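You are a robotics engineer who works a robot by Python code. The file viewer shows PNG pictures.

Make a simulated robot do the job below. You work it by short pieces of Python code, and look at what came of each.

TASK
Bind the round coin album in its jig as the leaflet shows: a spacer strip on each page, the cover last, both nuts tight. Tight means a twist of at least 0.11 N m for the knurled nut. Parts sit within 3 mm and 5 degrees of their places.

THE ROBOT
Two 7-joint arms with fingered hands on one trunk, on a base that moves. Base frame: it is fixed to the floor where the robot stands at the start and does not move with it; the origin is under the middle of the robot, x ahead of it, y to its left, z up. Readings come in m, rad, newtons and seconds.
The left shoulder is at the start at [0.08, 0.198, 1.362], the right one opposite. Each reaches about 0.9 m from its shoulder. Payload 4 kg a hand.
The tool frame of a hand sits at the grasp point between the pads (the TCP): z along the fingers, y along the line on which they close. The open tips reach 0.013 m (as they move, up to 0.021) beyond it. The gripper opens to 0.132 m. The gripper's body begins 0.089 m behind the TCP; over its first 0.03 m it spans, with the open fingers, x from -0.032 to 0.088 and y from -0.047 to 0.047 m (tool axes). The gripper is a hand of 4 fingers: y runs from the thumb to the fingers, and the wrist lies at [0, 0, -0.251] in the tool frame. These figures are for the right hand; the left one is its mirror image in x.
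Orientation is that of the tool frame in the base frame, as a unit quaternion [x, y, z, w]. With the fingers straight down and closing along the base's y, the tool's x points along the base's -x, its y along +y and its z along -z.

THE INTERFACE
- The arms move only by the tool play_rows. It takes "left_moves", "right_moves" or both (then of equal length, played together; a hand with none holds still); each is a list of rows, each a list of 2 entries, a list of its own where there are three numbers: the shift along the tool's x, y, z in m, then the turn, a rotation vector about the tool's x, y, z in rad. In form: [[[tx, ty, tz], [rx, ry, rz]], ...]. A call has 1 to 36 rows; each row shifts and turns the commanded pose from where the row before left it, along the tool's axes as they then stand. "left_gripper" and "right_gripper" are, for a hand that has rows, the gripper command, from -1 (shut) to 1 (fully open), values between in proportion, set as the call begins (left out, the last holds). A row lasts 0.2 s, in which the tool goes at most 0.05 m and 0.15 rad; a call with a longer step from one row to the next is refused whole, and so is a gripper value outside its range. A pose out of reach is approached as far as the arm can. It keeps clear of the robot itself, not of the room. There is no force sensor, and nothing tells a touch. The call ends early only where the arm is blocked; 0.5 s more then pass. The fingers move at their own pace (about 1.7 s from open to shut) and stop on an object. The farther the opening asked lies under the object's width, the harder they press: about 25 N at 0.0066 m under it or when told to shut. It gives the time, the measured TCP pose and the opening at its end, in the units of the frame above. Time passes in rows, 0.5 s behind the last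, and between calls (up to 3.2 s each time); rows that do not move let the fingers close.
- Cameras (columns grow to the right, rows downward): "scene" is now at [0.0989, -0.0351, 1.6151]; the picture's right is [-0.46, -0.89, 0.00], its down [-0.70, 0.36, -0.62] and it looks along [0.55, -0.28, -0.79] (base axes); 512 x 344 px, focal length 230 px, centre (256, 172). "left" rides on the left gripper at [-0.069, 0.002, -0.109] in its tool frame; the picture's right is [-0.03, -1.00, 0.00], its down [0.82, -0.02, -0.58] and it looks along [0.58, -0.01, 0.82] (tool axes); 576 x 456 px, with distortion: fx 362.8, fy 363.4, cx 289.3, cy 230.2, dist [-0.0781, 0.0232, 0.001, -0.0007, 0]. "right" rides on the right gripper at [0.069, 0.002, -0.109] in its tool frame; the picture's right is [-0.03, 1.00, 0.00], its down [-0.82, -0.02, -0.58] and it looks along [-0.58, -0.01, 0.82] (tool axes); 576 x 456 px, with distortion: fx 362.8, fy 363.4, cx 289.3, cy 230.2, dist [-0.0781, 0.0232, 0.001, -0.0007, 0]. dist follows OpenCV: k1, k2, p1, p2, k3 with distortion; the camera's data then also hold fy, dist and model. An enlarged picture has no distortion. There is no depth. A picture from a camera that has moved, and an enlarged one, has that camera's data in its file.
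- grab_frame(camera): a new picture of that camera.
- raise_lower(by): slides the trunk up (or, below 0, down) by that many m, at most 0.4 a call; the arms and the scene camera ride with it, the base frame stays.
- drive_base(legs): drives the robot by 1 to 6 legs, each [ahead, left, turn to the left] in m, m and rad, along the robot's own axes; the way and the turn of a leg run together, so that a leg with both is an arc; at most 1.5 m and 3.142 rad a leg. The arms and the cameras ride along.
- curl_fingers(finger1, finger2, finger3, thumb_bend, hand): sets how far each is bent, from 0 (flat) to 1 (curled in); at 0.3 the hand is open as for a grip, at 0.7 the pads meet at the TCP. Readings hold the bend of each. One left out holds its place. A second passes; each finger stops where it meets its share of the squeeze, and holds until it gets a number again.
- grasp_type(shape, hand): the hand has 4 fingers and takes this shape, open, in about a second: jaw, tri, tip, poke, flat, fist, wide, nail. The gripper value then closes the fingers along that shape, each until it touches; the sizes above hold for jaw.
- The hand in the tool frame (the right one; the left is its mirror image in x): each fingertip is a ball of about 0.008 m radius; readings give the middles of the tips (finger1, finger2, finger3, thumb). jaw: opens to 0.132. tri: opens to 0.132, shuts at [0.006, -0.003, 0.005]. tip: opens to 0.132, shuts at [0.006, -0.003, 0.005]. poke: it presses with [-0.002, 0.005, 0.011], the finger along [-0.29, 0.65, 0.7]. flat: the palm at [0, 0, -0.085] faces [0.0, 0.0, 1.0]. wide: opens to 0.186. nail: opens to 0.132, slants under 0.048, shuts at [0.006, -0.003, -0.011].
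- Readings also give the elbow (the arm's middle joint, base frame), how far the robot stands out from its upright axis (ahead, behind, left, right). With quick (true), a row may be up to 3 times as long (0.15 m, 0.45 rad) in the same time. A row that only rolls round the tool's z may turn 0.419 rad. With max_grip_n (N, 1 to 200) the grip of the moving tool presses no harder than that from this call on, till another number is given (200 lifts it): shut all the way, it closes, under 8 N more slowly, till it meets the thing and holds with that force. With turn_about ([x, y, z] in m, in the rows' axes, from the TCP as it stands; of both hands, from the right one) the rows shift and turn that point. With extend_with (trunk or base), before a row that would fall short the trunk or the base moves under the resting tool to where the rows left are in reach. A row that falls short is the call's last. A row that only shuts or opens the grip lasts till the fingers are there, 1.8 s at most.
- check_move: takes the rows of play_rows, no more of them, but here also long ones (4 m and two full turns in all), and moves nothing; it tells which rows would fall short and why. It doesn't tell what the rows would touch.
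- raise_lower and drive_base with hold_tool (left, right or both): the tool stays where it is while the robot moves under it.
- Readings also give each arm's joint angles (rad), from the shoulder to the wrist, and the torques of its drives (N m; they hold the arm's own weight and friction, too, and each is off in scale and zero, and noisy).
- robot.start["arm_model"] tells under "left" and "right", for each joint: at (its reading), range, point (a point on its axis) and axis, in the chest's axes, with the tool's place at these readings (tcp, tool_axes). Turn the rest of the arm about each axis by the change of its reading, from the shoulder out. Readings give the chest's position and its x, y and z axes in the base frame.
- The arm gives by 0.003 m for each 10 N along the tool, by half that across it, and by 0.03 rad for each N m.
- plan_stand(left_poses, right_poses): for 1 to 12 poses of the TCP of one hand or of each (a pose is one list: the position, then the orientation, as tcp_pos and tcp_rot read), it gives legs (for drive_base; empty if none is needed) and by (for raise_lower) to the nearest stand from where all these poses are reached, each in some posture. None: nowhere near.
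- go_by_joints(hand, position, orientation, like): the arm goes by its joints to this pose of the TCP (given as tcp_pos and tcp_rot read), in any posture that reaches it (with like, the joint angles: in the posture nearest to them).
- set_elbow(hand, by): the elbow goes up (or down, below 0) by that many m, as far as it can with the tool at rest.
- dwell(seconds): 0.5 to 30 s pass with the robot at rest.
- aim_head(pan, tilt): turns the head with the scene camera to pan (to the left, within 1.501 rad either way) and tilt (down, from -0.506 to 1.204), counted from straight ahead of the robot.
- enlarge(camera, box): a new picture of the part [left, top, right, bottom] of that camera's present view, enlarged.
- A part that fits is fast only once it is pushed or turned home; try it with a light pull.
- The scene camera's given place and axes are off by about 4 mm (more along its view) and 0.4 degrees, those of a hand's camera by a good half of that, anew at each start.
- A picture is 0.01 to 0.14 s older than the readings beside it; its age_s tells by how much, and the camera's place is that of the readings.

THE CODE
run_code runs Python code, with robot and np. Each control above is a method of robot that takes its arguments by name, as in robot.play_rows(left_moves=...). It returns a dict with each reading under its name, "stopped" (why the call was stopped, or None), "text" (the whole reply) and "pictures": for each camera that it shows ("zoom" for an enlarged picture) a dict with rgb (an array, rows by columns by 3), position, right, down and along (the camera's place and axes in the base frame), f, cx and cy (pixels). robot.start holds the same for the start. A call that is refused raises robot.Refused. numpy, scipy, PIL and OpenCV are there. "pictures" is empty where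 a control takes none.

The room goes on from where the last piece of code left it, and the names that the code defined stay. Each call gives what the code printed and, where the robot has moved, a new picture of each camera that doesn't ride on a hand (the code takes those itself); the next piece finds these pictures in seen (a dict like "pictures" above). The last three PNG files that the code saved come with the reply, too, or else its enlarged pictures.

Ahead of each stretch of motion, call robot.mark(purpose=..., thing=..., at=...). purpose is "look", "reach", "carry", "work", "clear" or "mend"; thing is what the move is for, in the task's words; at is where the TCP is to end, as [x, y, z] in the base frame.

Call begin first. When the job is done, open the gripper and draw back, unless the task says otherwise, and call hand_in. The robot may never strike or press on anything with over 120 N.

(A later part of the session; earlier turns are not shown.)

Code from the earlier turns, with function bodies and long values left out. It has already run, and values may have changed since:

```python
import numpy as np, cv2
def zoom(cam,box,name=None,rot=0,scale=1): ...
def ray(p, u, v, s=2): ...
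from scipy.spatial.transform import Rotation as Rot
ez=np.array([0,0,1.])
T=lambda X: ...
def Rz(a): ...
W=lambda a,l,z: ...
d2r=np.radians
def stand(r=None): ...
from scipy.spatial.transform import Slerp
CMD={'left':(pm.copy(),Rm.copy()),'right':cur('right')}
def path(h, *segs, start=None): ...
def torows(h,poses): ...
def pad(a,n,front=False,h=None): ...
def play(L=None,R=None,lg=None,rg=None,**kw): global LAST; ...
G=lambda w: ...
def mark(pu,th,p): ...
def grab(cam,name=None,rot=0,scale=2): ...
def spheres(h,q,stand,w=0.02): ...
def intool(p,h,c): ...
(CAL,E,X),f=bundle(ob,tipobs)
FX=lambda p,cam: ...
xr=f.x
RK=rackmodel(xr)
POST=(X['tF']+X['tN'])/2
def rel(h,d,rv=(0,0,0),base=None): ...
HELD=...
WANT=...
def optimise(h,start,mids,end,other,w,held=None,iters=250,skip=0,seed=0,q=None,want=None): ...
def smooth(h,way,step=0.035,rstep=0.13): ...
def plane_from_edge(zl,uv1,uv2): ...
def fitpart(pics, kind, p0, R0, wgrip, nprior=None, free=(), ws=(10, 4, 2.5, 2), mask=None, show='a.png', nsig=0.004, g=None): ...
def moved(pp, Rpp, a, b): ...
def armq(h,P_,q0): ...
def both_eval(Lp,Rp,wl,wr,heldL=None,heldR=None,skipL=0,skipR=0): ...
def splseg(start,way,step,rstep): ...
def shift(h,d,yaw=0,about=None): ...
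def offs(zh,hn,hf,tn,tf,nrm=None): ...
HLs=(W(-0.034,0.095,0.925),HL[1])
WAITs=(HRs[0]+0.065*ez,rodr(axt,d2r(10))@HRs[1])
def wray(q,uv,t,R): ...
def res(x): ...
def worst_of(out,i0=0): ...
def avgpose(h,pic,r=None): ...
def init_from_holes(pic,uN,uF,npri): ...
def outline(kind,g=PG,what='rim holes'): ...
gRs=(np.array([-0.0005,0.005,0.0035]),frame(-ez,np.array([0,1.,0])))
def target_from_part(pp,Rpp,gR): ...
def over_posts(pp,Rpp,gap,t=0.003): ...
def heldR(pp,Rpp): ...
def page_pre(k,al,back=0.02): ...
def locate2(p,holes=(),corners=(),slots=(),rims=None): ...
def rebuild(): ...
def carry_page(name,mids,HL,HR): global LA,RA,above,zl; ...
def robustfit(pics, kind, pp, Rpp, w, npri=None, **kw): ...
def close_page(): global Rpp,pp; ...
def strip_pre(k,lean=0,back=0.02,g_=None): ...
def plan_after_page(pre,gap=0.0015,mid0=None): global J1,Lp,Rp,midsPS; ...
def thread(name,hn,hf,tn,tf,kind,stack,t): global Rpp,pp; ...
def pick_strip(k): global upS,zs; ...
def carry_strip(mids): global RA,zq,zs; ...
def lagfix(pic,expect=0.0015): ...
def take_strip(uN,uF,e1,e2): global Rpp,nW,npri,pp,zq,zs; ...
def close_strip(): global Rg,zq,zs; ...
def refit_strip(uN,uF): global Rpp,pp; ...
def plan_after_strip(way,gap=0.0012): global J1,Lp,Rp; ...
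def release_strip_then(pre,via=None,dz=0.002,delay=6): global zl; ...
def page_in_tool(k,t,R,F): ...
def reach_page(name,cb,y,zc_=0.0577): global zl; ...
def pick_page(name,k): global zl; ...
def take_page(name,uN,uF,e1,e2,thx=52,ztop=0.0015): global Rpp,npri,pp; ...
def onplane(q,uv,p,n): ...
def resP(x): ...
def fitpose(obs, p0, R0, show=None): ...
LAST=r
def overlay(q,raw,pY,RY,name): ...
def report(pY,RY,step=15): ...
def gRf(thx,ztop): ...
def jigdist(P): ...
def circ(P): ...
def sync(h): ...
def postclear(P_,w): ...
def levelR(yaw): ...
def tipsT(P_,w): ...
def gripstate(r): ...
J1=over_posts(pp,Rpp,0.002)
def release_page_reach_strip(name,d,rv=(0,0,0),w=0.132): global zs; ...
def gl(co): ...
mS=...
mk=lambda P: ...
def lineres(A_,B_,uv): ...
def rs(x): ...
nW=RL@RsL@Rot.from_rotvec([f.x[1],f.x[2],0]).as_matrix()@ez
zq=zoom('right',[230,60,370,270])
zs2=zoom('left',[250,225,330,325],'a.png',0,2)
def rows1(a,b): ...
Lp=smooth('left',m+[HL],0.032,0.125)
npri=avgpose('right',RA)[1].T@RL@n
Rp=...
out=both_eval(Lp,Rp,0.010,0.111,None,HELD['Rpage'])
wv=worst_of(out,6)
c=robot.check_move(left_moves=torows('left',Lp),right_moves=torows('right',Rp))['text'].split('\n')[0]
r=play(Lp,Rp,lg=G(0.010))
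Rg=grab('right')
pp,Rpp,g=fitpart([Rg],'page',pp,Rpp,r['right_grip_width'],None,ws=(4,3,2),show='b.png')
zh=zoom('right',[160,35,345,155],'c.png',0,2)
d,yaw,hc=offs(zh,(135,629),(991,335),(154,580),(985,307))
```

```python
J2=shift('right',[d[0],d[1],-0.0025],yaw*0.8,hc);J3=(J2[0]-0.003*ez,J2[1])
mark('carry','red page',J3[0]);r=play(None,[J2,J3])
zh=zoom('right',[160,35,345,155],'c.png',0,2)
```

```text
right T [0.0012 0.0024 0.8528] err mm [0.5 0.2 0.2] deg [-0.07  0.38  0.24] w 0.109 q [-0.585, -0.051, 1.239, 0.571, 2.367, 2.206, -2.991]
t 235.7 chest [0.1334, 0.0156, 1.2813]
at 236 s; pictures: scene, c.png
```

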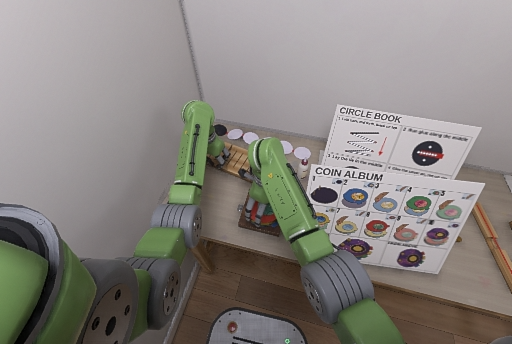

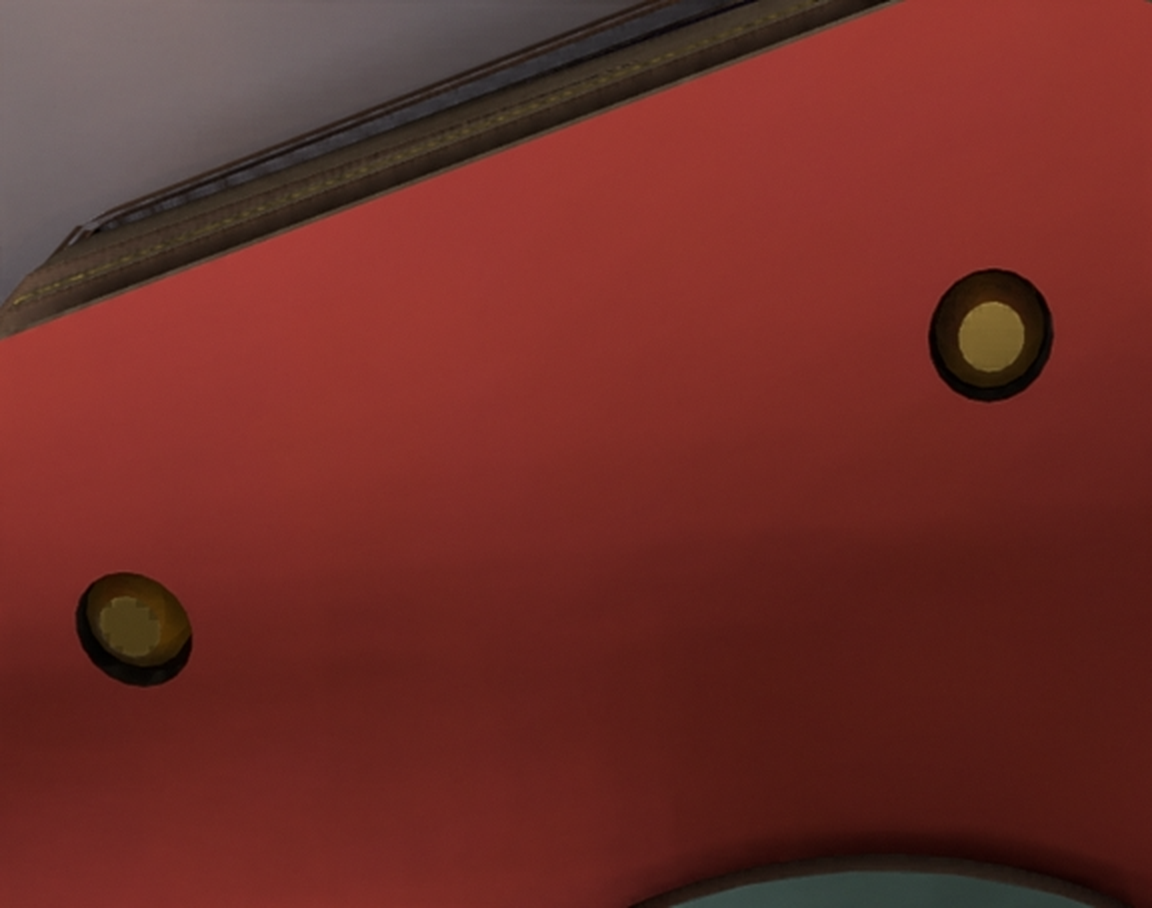

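```python
J4=shift('right',[0,0,-0.003]);J5=(J4[0]-0.003*ez,J4[1]);mark('carry','red page',J5[0]);r=play(None,[J4,J5])
zh=zoom('right',[160,35,345,155],'c.png',0,2);zs=zoom('left',[185,125,405,350],'a.png',0,2)
```

```text
right T [0.0007 0.0013 0.8499] err mm [-0.3 -0.7  3.3] deg [-0.17 -0.18  0.24] w 0.0998 q [-0.586, -0.056, 1.232, 0.579, 2.374, 2.19, -2.981]
t 236.6 chest [0.1323, 0.0167, 1.2794]
at 237 s; pictures: scene, c.png, a.png
```

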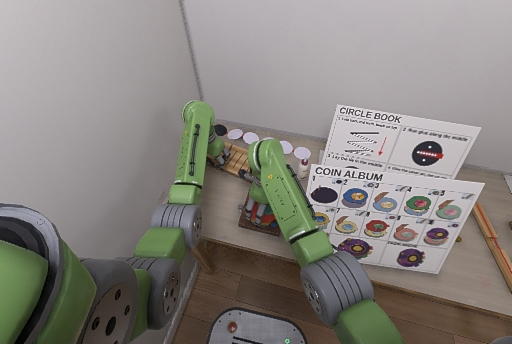

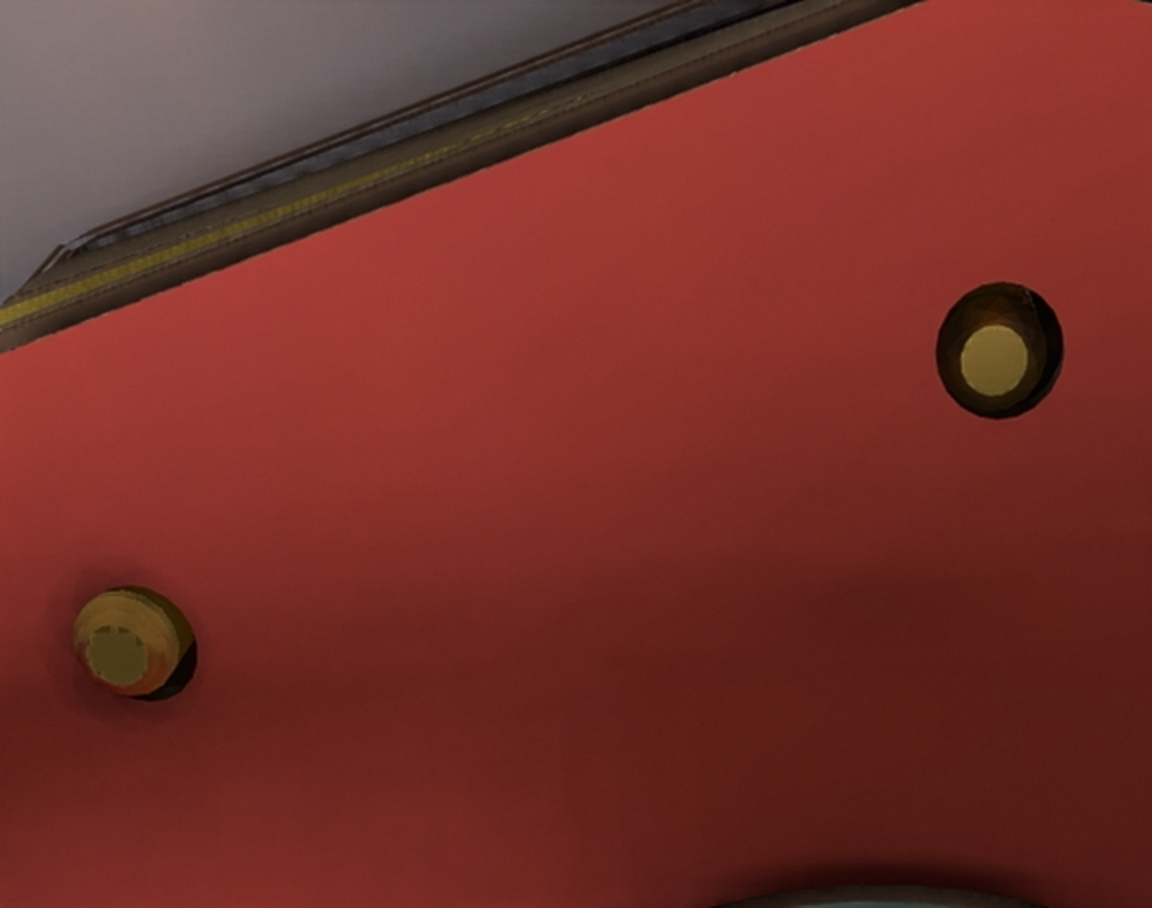

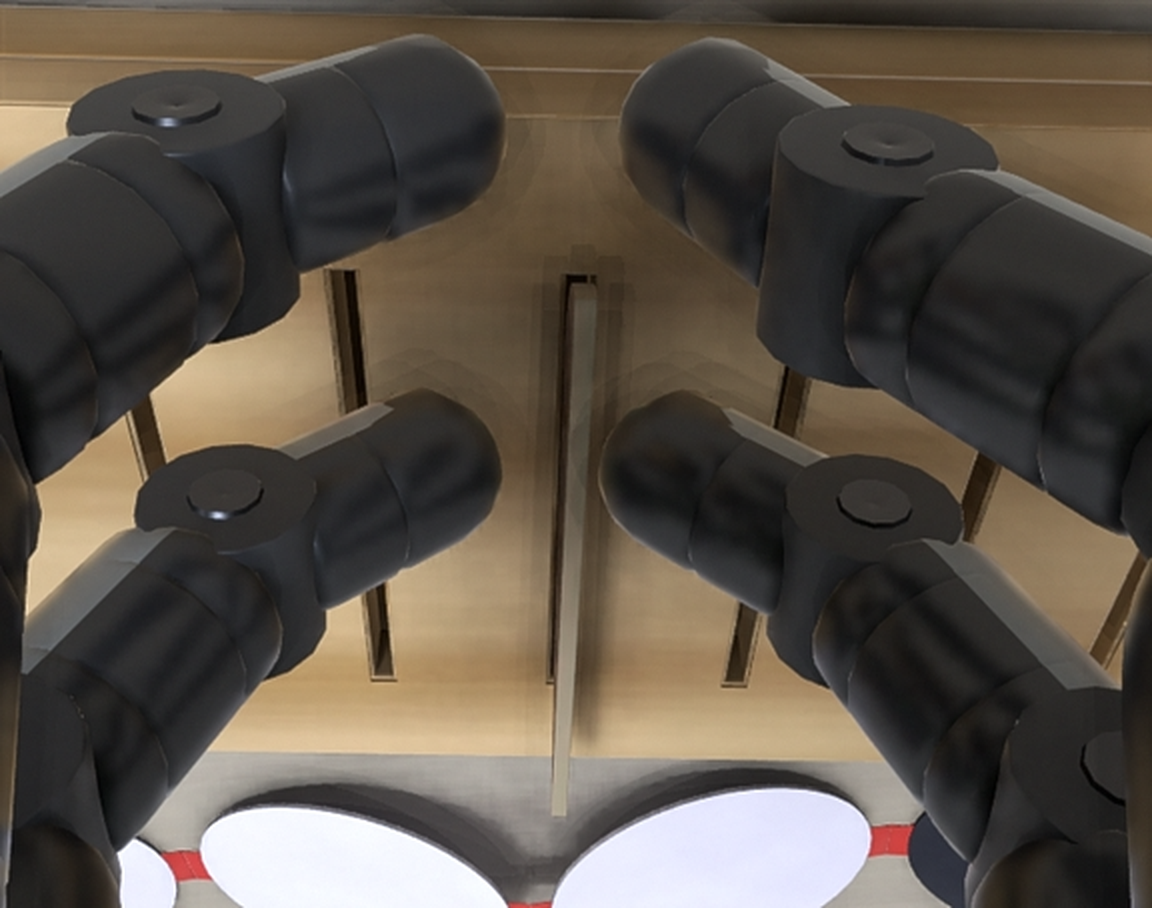

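```python
Rg=grab('right','a.png')
qT=intool(Rg,'right',CAL['right']);img=np.asarray(Rg['rgb']).astype(float)
# page still level if red covers the place beyond the far hole and the rim's right side
pts=[(320,35),(400,70),(430,150),(150,150),(290,310)];red=[img[v,u,0]>1.6*img[v,u,1] for u,v in pts];print(red)
if all(red):
    K0=shift('right',[0,0,0.002]);mark('clear','red page',K0[0]);r=play(None,[K0,K0],rg=1);print(r['right_fingertips'])
    grab('right','b.png');zoom('scene',[232,190,292,235],'c.png',0,2)
```

```text
[np.True_, np.True_, np.True_, np.True_, np.False_]
at 237 s; pictures: a.png
```

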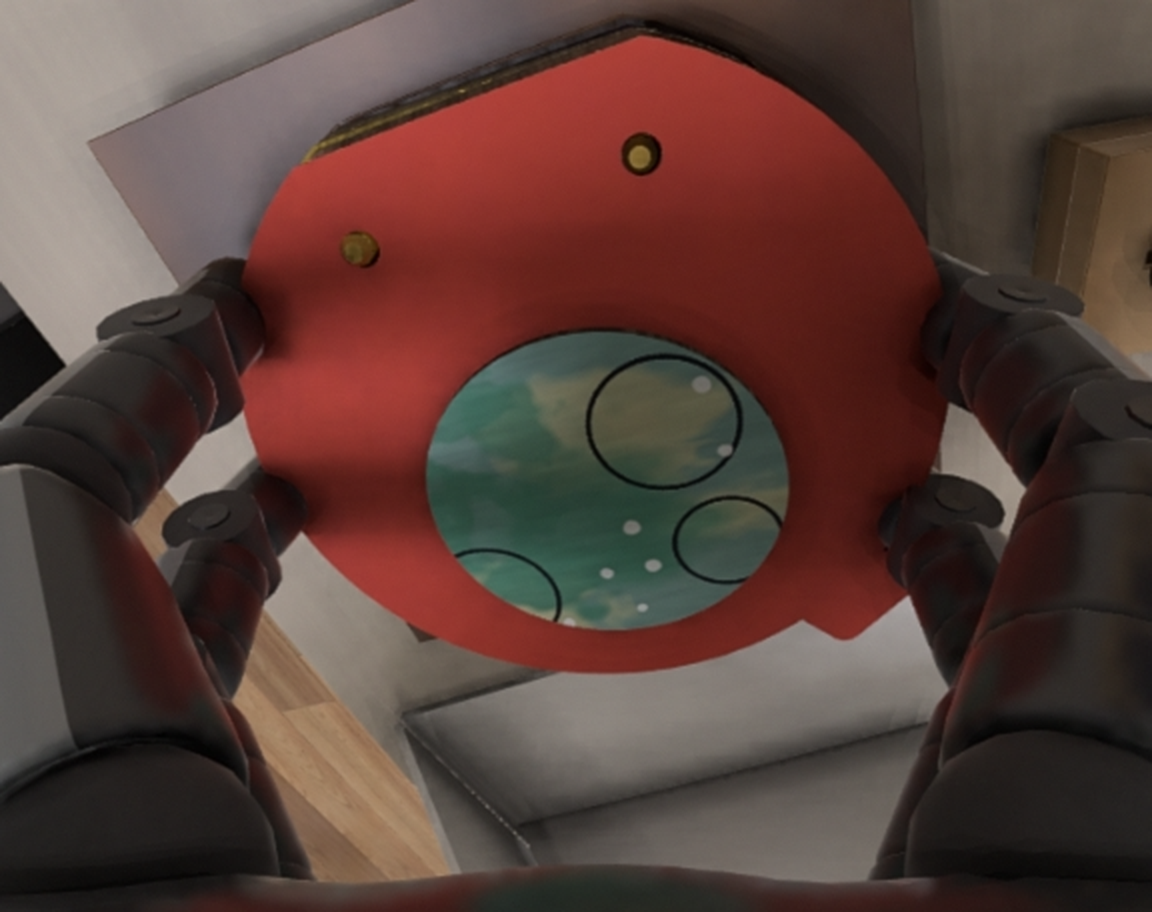

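```python
K0=CMD['right'];mark('clear','red page',K0[0]);r=play(None,[K0],rg=1);print(r['right_fingertips'])
grab('right','b.png');zoom('scene',[232,190,292,235],'c.png',0,2);zs=zoom('left',[185,125,405,350],'a.png',0,2)
```

```text
right T [-0.0004  0.0016  0.8468] err mm [-1.3 -0.1  0.2] deg [-0.02  0.28  0.24] w 0.1316 q [-0.585, -0.056, 1.227, 0.578, 2.377, 2.189, -2.981]
t 238.1 chest [0.1328, 0.0162, 1.2801]
[[0.018, 0.0745, 0.0042], [-0.0178, 0.0739, 0.0043], [-0.0178, -0.0741, 0.0053], [0.0197, -0.0743, 0.0053]]
at 238 s; pictures: scene, b.png, c.png, a.png
```

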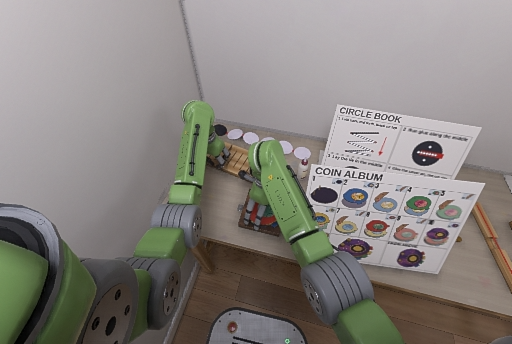

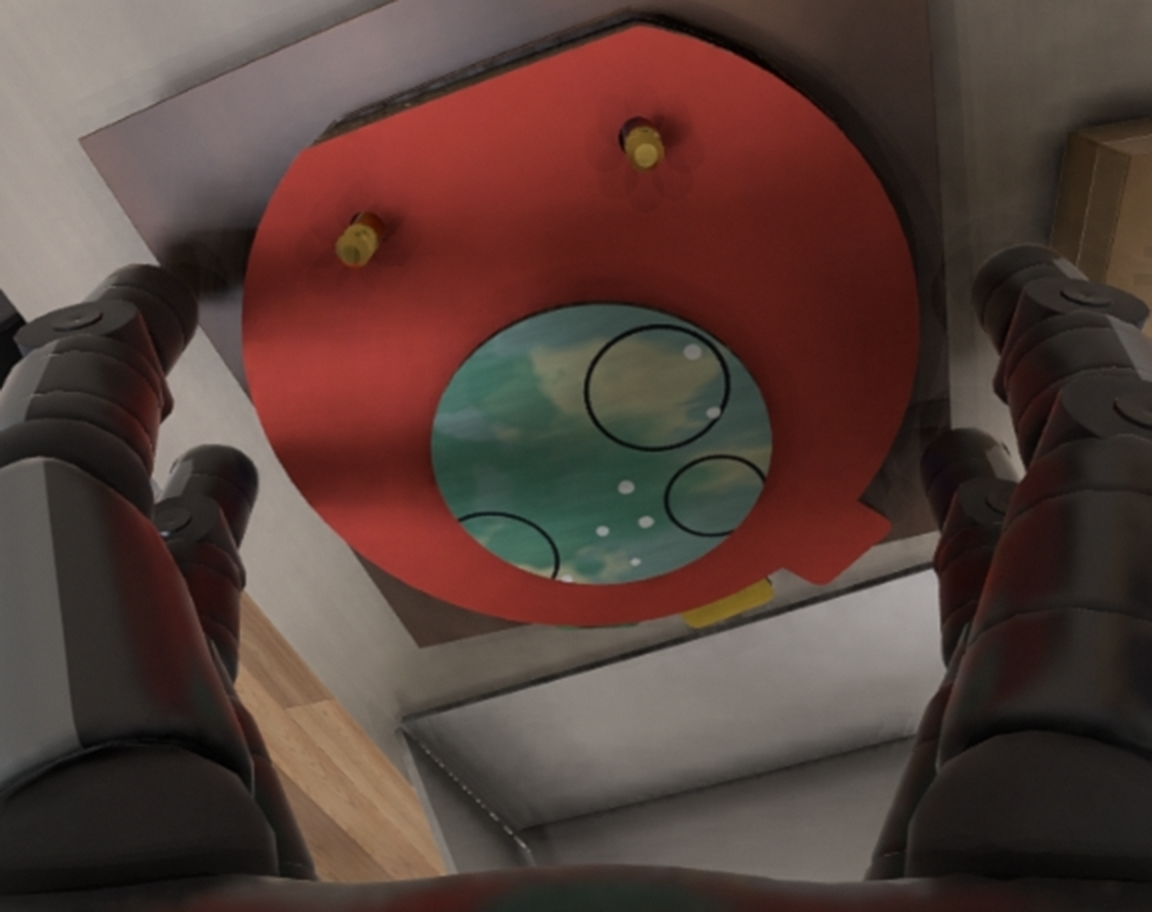

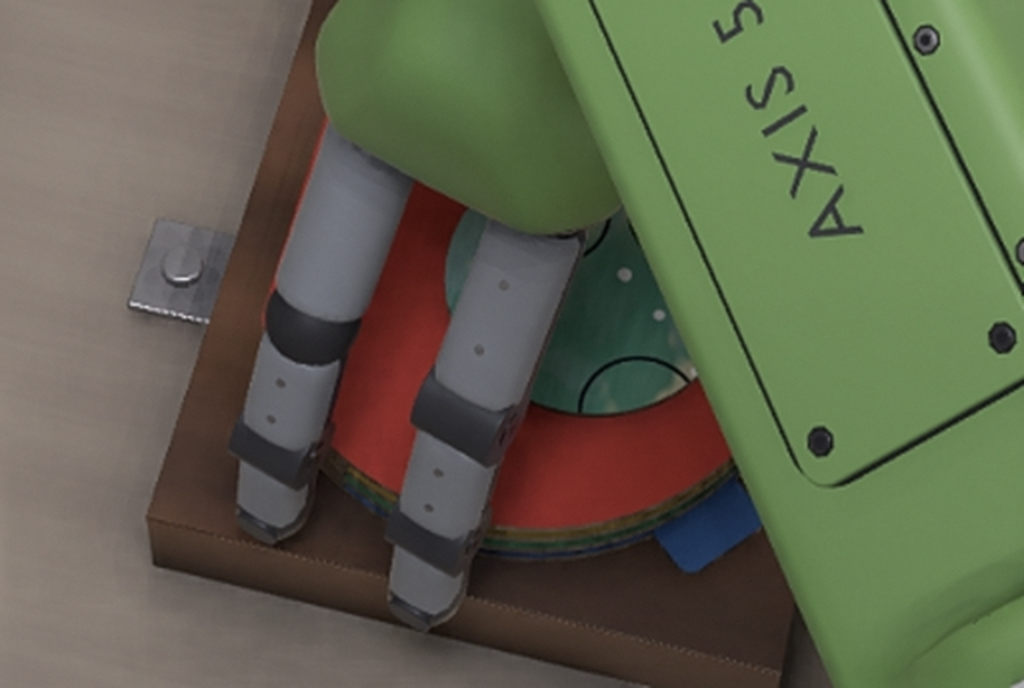

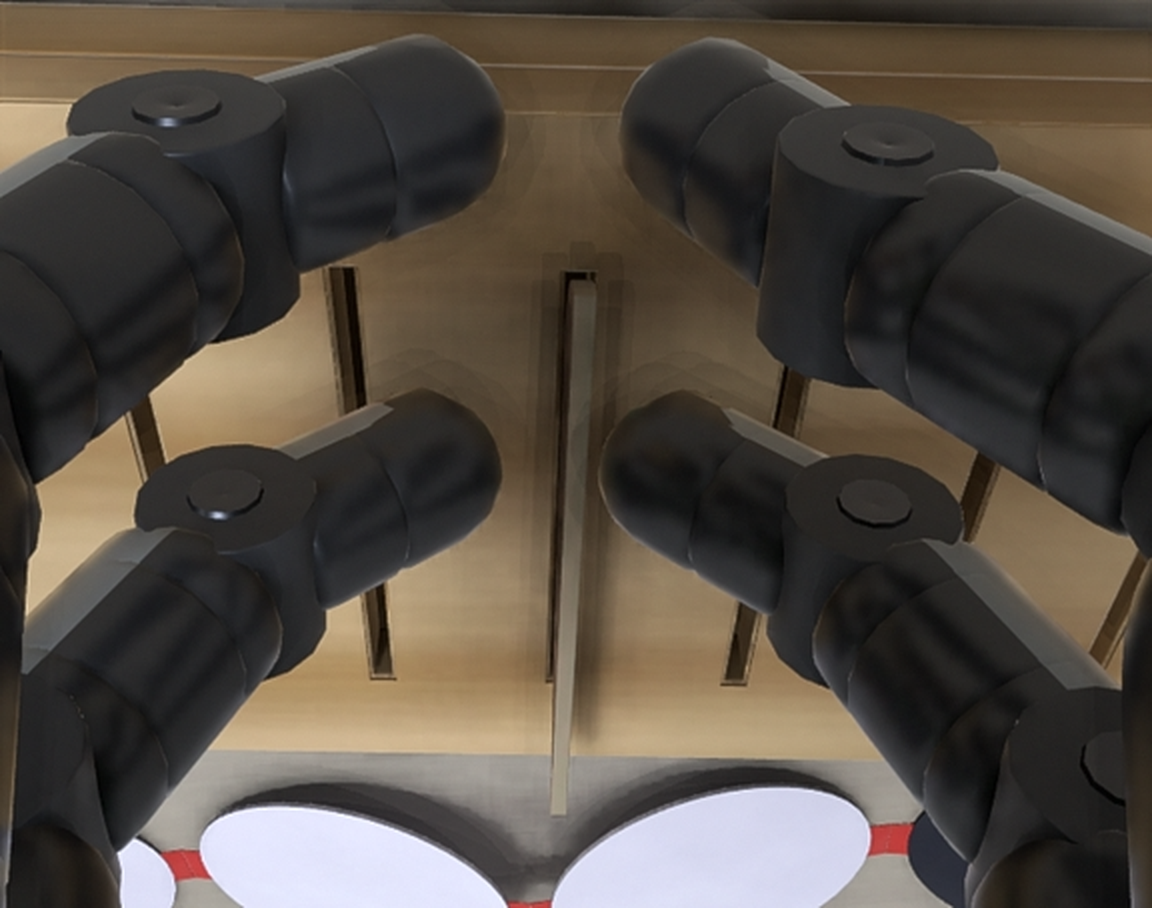

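```python
t,R,F=locate2(zs,corners=[(5,-1,(583,285)),(5,1,(558,814))],slots=[(5,-1,(579,271)),(4,-1,(342,265)),(4,1,(382,679)),(6,1,(734,686))])
pin=R.T@(RK[5][0]+RK[5][1]@[0.0078,-0.041,0]-t);print('pin',pin)
qL=intool(zs,'left',CAL['left']);ys=[]
for s_,uv in((-1,(583,285)),(1,(558,814))):
    cm=R.T@(RK[5][0]+RK[5][1]@[xr[8],s_*xr[9],0]-t);o,d_=ray(qL,*uv);e_=o+d_*(cm[2]-o[2])/d_[2];ys.append(e_[1]);print(s_,cm,e_)
def release_page_reach_strip(name,d,rv=(0,0,0),w=0.132,hold=3):
    global zs
    K0=CMD['right'];K1=(K0[0]+0.04*ez,Rz(d2r(-6))@K0[1])
    Rp=[K0]*hold+path(None,([K1],0.02,0.1),start=K0)+splseg(K1,[(W(0.0,0.02,0.945),Slerp([0,1],Rot.from_matrix([K1[1],WAITs[1]]))(0.35).as_matrix()),WAITs],0.035,0.145)
    A1=rel('left',[d[0],d[1],0.006],rv);A2=rel('left',[0,0,d[2]-0.006],base=A1)
    Lp=pad(path('left',([A1],0.006,0.1),([A2],0.004,0.1)),len(Rp),True,'left')
    out=both_eval(Lp,Rp,0.0065,w);worst_of(out,2)
    c=robot.check_move(left_moves=torows('left',Lp),right_moves=torows('right',Rp))['text'].split('\n')[0];print(c)
    if not c.startswith('every'):return
    mark('clear',name,WAITs[0]);r=play(Lp,Rp,lg=G(0.0065),rg=G(w))
    zs=zoom('left',[185,125,405,350],'a.png',0,2);grab('right','b.png');zoom('scene',[232,190,292,235],'c.png',0,2)
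assert abs(pin[0]-0.018)<0.006 and abs(pin[2]-0.026)<0.004
release_page_reach_strip('red page',[pin[0]-0.019,ys[0]*0.85+ys[1]*0.15+0.0003,pin[2]-0.005],hold=0)
```

```text
corr [ 0.7 -0.2  1.2  0.3  0.2  0.3] lean change {} rms 0.61
pin [ 0.0156 -0.0031  0.0261]
-1 [ 0.0049 -0.0031  0.0191] [ 0.0045 -0.003   0.0191]
1 [ 0.1088 -0.003   0.0376] [ 0.1089 -0.0034  0.0376]
{'Ltable': 0.02, 'Lrack': 0.001, 'Rcoin': 0.024, 'Rq6': 0.013}
every row is in reach
left T [0.1444 0.2144 0.8356] err mm [ 0.5 -3.6 -0. ] deg [-0.28 -0.03 -0.02] w 0.006 q [0.159, 0.351, 0.433, 1.091, 0.796, -2.114, -1.243]
right T [0.0067 0.0445 0.9958] err mm [-0.1 -0.5  0.8] deg [-0.05  0.37  0.16] w 0.1315 q [-0.649, 0.044, 1.288, 0.82, 2.073, 2.615, -0.904]
t 242.8 chest [0.1331, 0.0163, 1.2798]
at 243 s; pictures: scene, a.png, b.png, c.png
```

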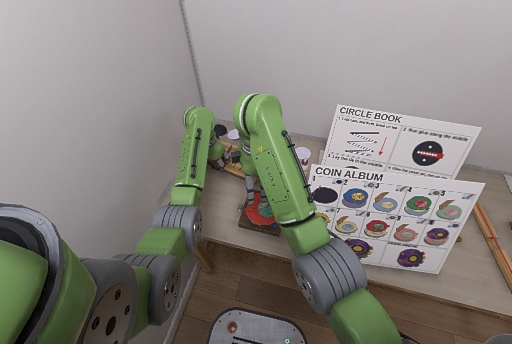

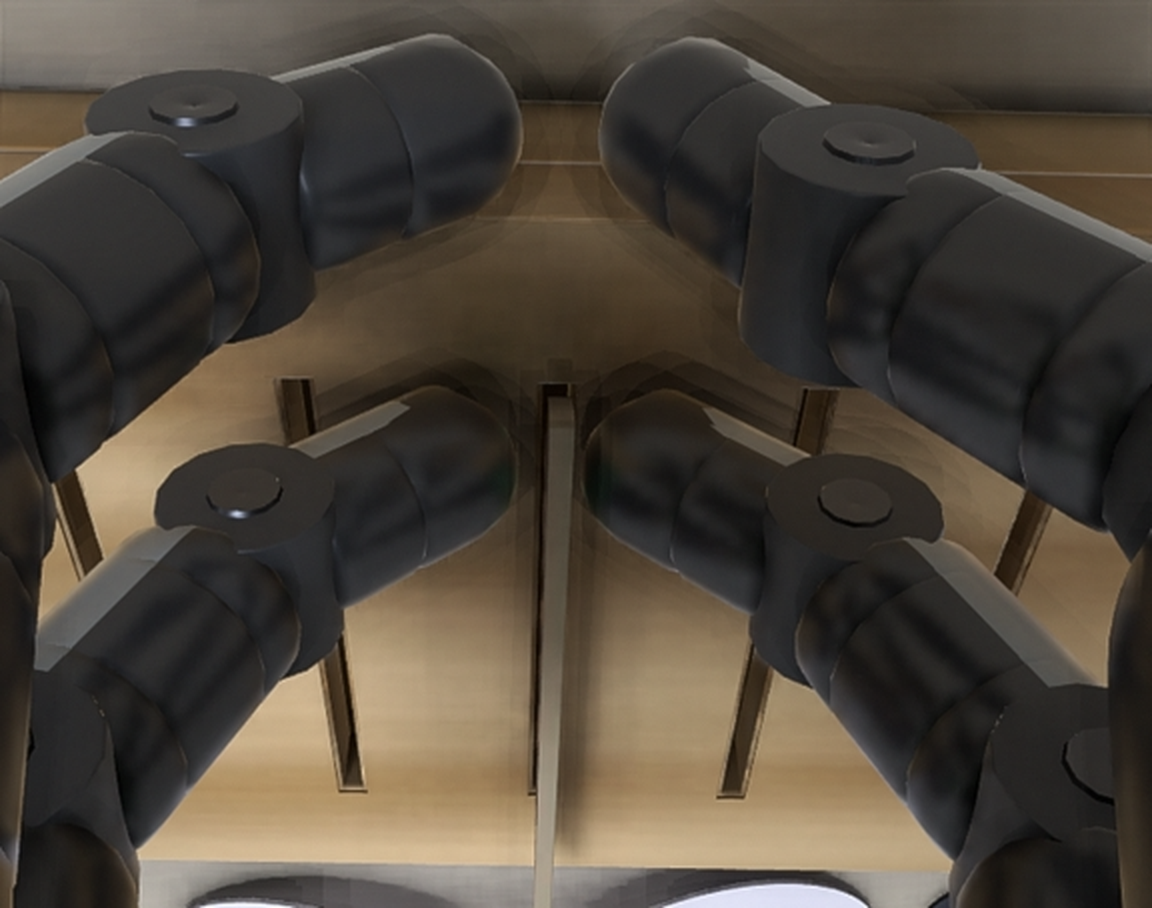

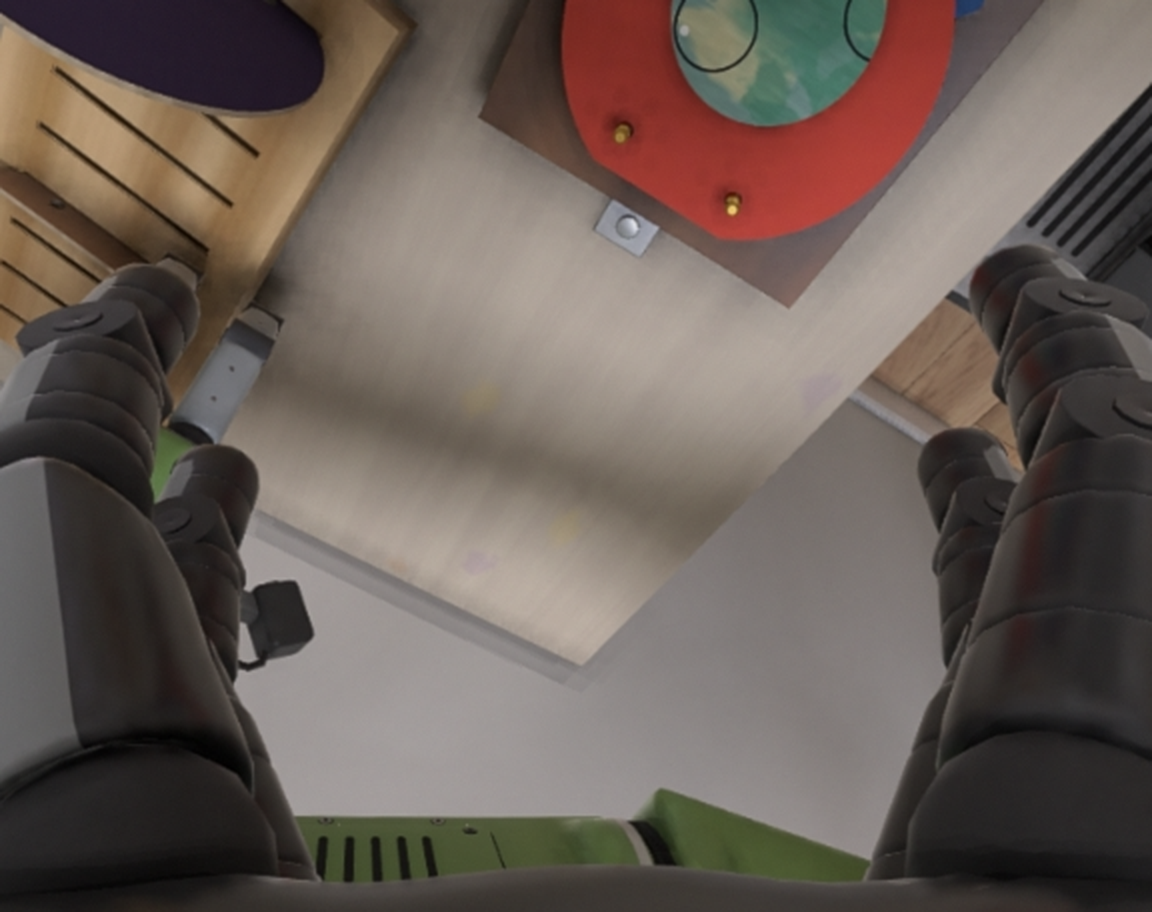

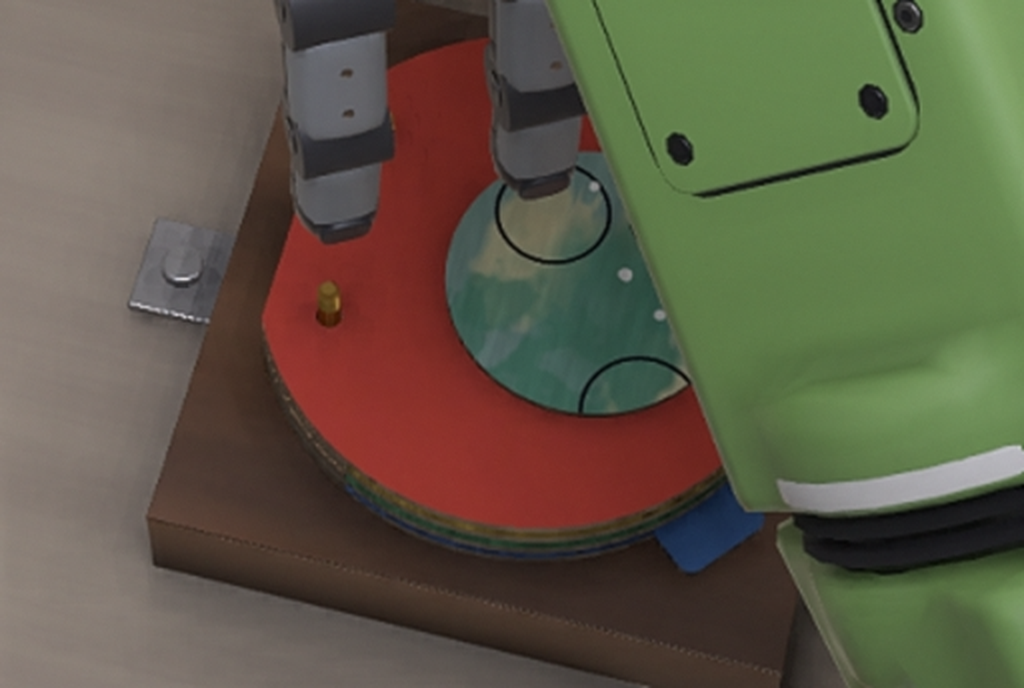

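```python
zp=zoom('scene',[243,203,258,218],'b.png',0,2);zp2=zoom('right',[295,50,385,120],'c.png',0,2)
pick_strip(5)
SW=spheres('right',LAST['right_joint angles'],stand(),0.05)
mS=optimise('left',CMD['left'],list(mS),HLs,SW,0.002,HELD['strip'],iters=400,want=dict(WANT,hpages=0.02,pages=0.02,arms=0.022))
Lp=smooth('left',mS+[HLs],0.032,0.125);print(len(Lp),worst_of(both_eval(Lp,[CMD['right']]*len(Lp),0.002,0.04,HELD['strip'],None)))
```

```text
left T [0.1444 0.2146 0.8354] err mm [ 0.6 -3.4 -0.2] deg [-0.14  0.05 -0.01] w 0.0 q [0.159, 0.351, 0.431, 1.091, 0.796, -2.114, -1.243]
t 243.7 chest [0.1333, 0.0163, 1.2798]
[[-0.0175, 0.0053, 0.0039], [0.0183, 0.0049, 0.0039], [0.0189, -0.0064, 0.005], [-0.0192, -0.0046, 0.0038]]
left T [0.1438 0.2142 0.8703] err mm [-0.1 -3.6 -0.3] deg [-0.28 -0.03 -0.02] w 0.0 q [0.159, 0.346, 0.515, 1.115, 0.897, -2.276, -1.136]
t 244.9 chest [0.1327, 0.0169, 1.2733]
399 cost 0.0077 rows 12.9 {'hrack': 0.048, 'arms': 0.028, 'col': 0.018}
{'Larms': 0.029, 'Lcol': 0.018, 'Rq6': 0.035}
14 0.018
at 245 s; pictures: scene, b.png, c.png, a.png
```

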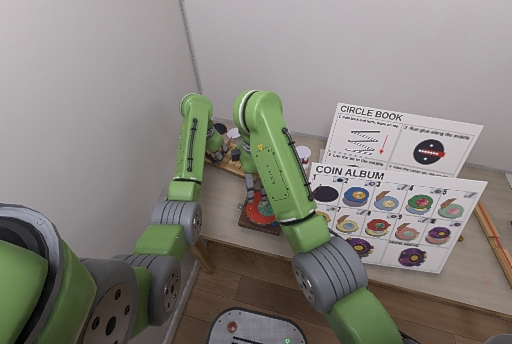

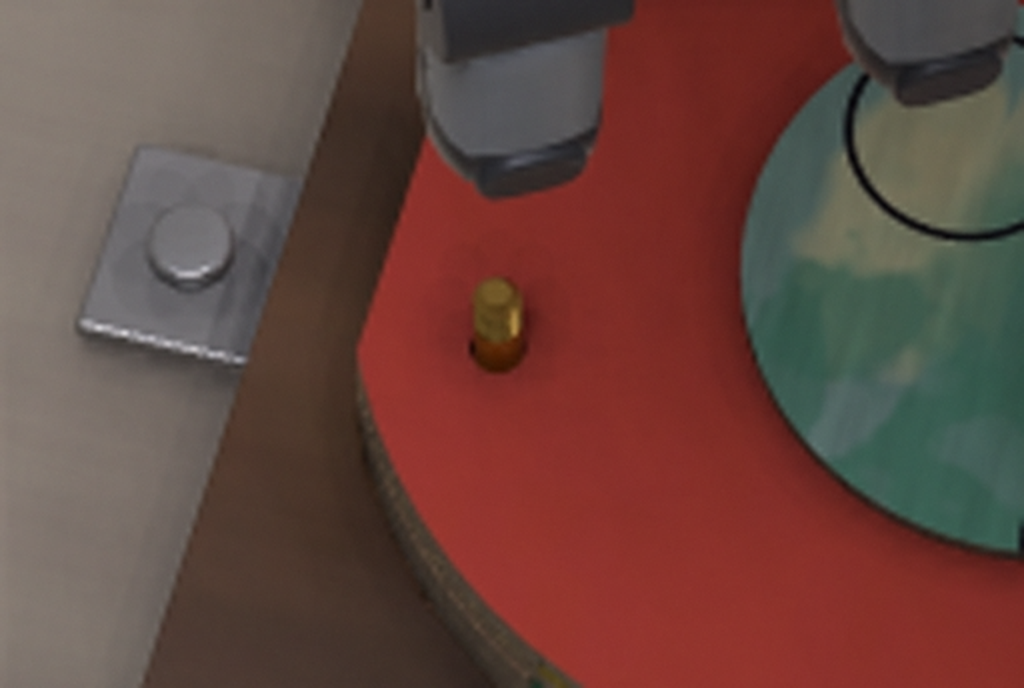

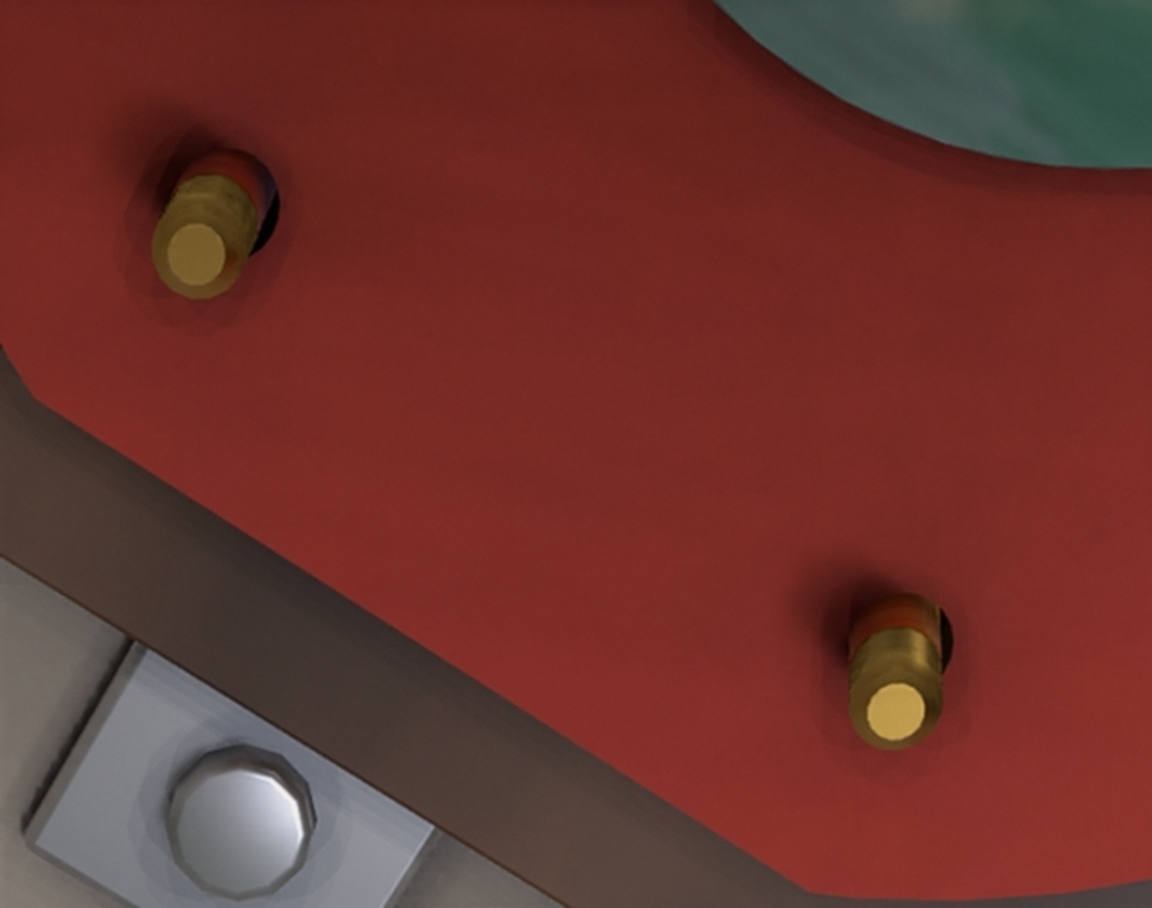

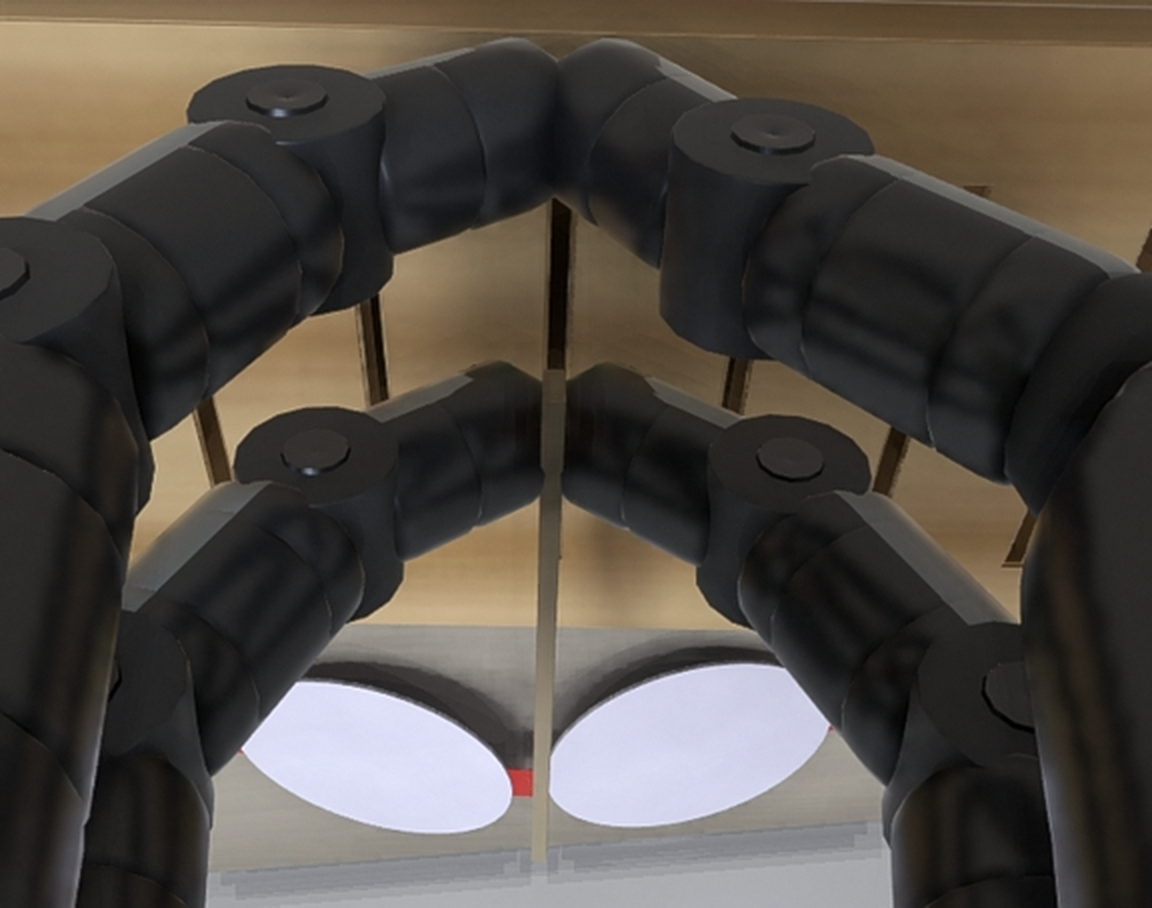

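```python
def postlen(q,tip,base):
    P_=onplane(q,tip,POST,ez);o,d_=ray(q,*base);s_=((P_-o)[:2]@d_[:2])/(d_[:2]@d_[:2]);return T(P_),round((P_[2]-(o+d_*s_)[2])*1e3,1)
print(postlen(FX(zp,'scene'),(496,293),(497,347)),postlen(FX(zp2,'right'),(896,711),(897,640)),postlen(FX(zp2,'right'),(196,254),(224,198)))
print(carry_strip(mS))
```

```text
(array([-0.0221,  0.0415,  0.853 ]), np.float64(11.9)) (array([-0.0224,  0.0403,  0.853 ]), np.float64(12.0)) (array([0.0217, 0.0399, 0.853 ]), np.float64(12.4))
{'Larms': 0.029, 'Lcol': 0.018, 'Rq6': 0.035}
left T [-0.0325  0.0909  0.9234] err mm [ 0.  -4.4 -1.6] deg [ 0.   -0.11  0.03] w 0.0 q [-0.791, -0.529, 0.023, 2.063, -1.222, -1.288, -1.194]
right T [0.0068 0.0442 0.9957] err mm [-0.1 -0.9  0.7] deg [-0.06  0.36  0.25] w 0.0402 q [-0.648, 0.054, 1.304, 0.798, 2.061, 2.63, -0.92]
t 248.2 chest [0.1321, 0.0153, 1.2738]
True
at 248 s; pictures: scene, a.png, b.png
```

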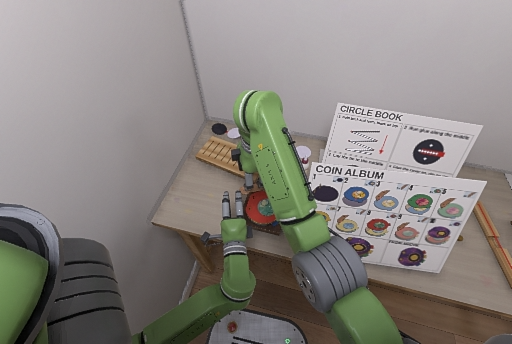

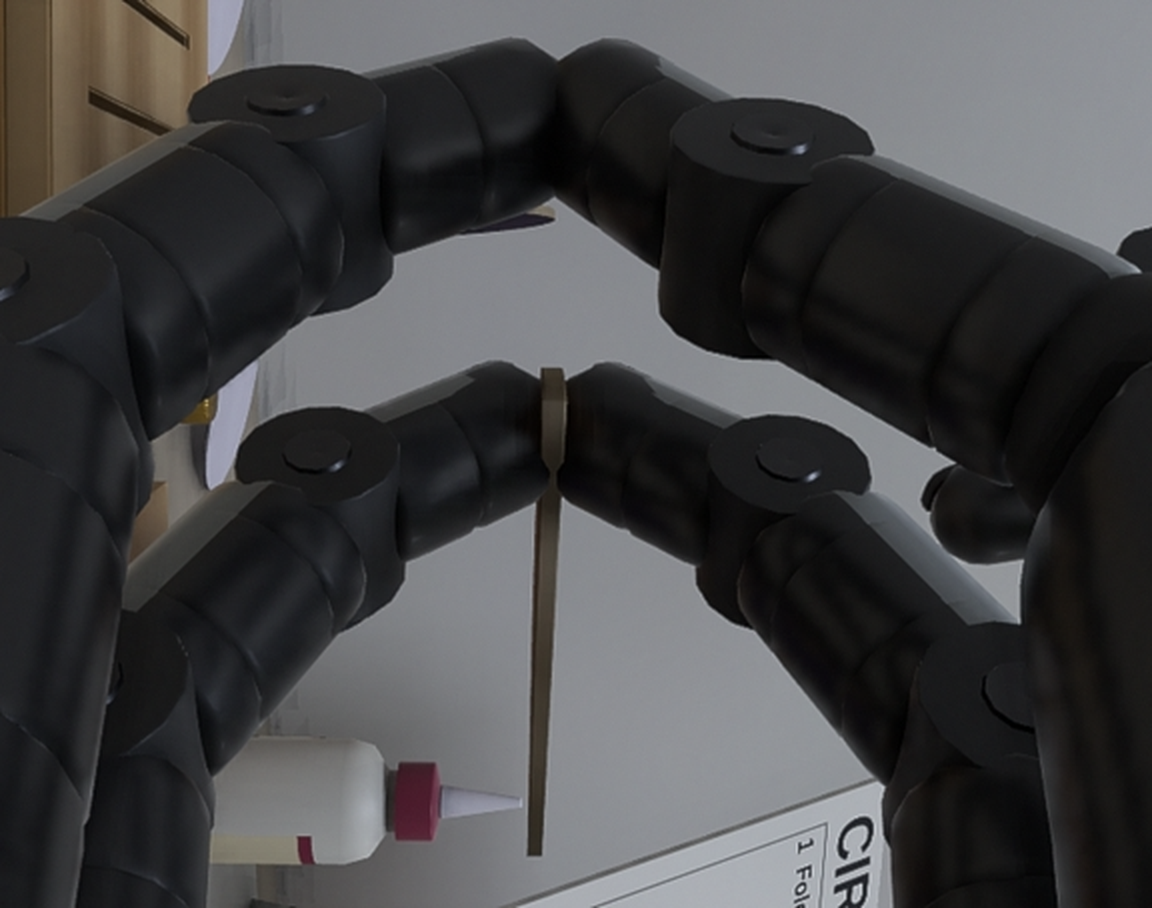

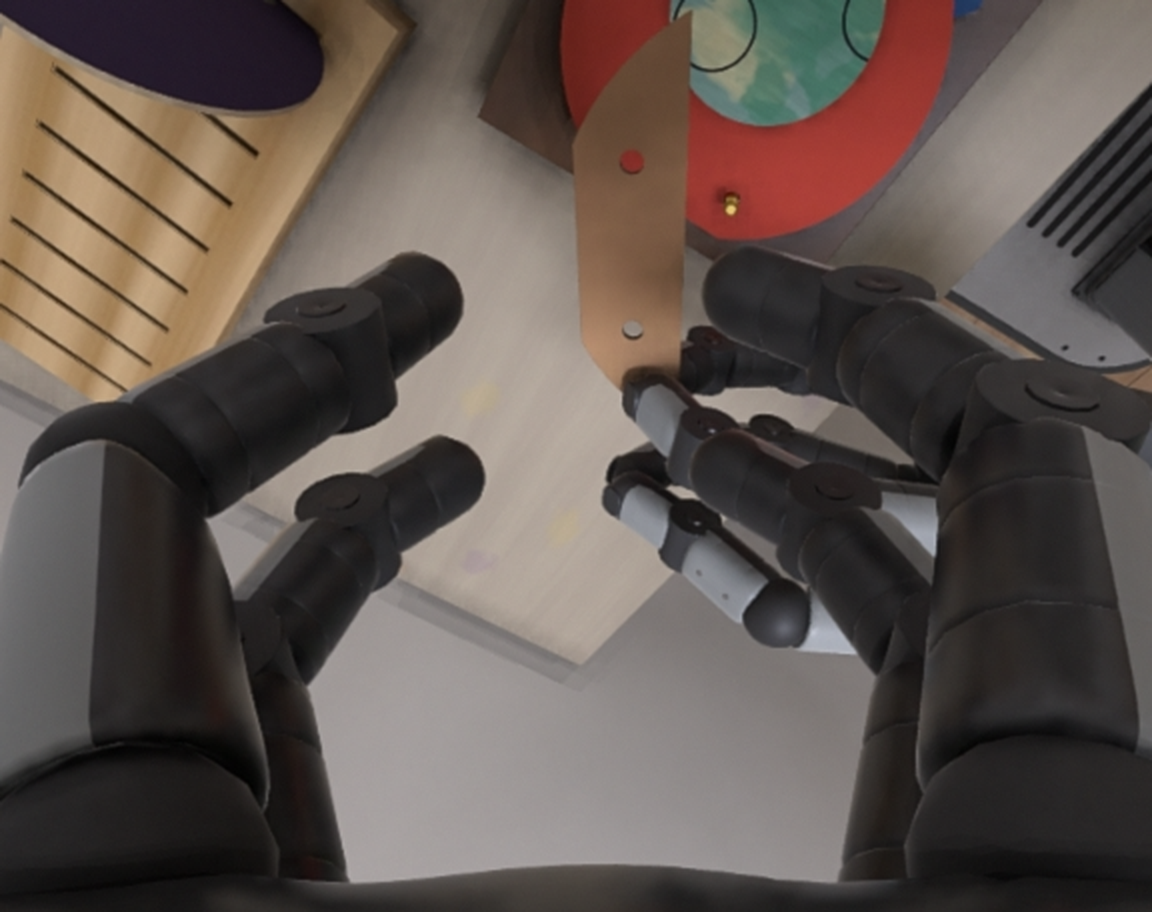

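```python
def take_strip2(uN,uF,e1,e2,ztop=0.0041):
    global pp,Rpp,npri,zq,zs,nW,Rg,zs2
    o,n=plane_from_edge(zs,e1,e2);tL,RL=avgpose('left',zs);tR,RR=avgpose('right',RA);nW=RL@n;npri=RR.T@nW
    p0,R0p=init_from_holes(RA,uN,uF,npri);mk=lambda P:P[:,1]>-0.028
    pp,Rpp,g=fitpart([RA,zq],'strip',p0,R0p,0.04,npri,ws=(4,2.5,2),mask=mk,show=None)
    pw=tR+RR@pp;ball=(RR@Rpp).T@(tL+RL@[0.018,0,0.005]-pw);print(pp,'ball',ball)
    if abs(ball[2]+0.0012)>0.003:return False
    s=float(np.clip(ball[1]+0.043,0.001,0.006))
    s0=CMD['right'];Bn=target_from_part(pp,Rpp,(np.array([-0.0005,s,ztop]),gRs[1]));B2=(Bn[0]-lagfix(RA,-0.0005)*ez,Bn[1]);B1=rel('right',[0,0,-0.022],base=B2)
    mark('reach','spacer strip',B2[0]);r=play(None,path('right',([B1],0.018,0.08),([B2],0.0075,0.1)))
    Rg=grab('right');zq=zoom('right',[230,60,370,270]);zs2=zoom('left',[250,225,330,325],'a.png',0,2)
    pp,Rpp=moved(pp,Rpp,s0,Bn);npri=avgpose('right',Rg)[1].T@nW
    pp,Rpp,g=robustfit([Rg,zq],'strip',pp,Rpp,0.04,npri,mask=mk);print(pp,Rpp[:,2]);return True
print(take_strip2((632,329),(632,161),(554,400),(535,855)))
```

```text
fit n [103, 99] med res 0.8 inliers 0.86 {}
[0.0033 0.0128 0.0693] ball [ 0.0064 -0.0419 -0.0004]
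right T [0.0089 0.043  0.9294] err mm [ 1.6 -0.7  0.5] deg [-0.08  0.01  0.23] w 0.0402 q [-0.646, 0.145, 1.115, 0.731, 2.112, 2.559, -0.885]
t 250.0 chest [0.1321, 0.0157, 1.2738]
fit n [104, 98] med res 0.68 inliers 0.82 {}
[-0.0022  0.0008  0.0048] [-0.0031 -0.006  -1.    ]
True
at 250 s; pictures: scene, a.png, b.png
```

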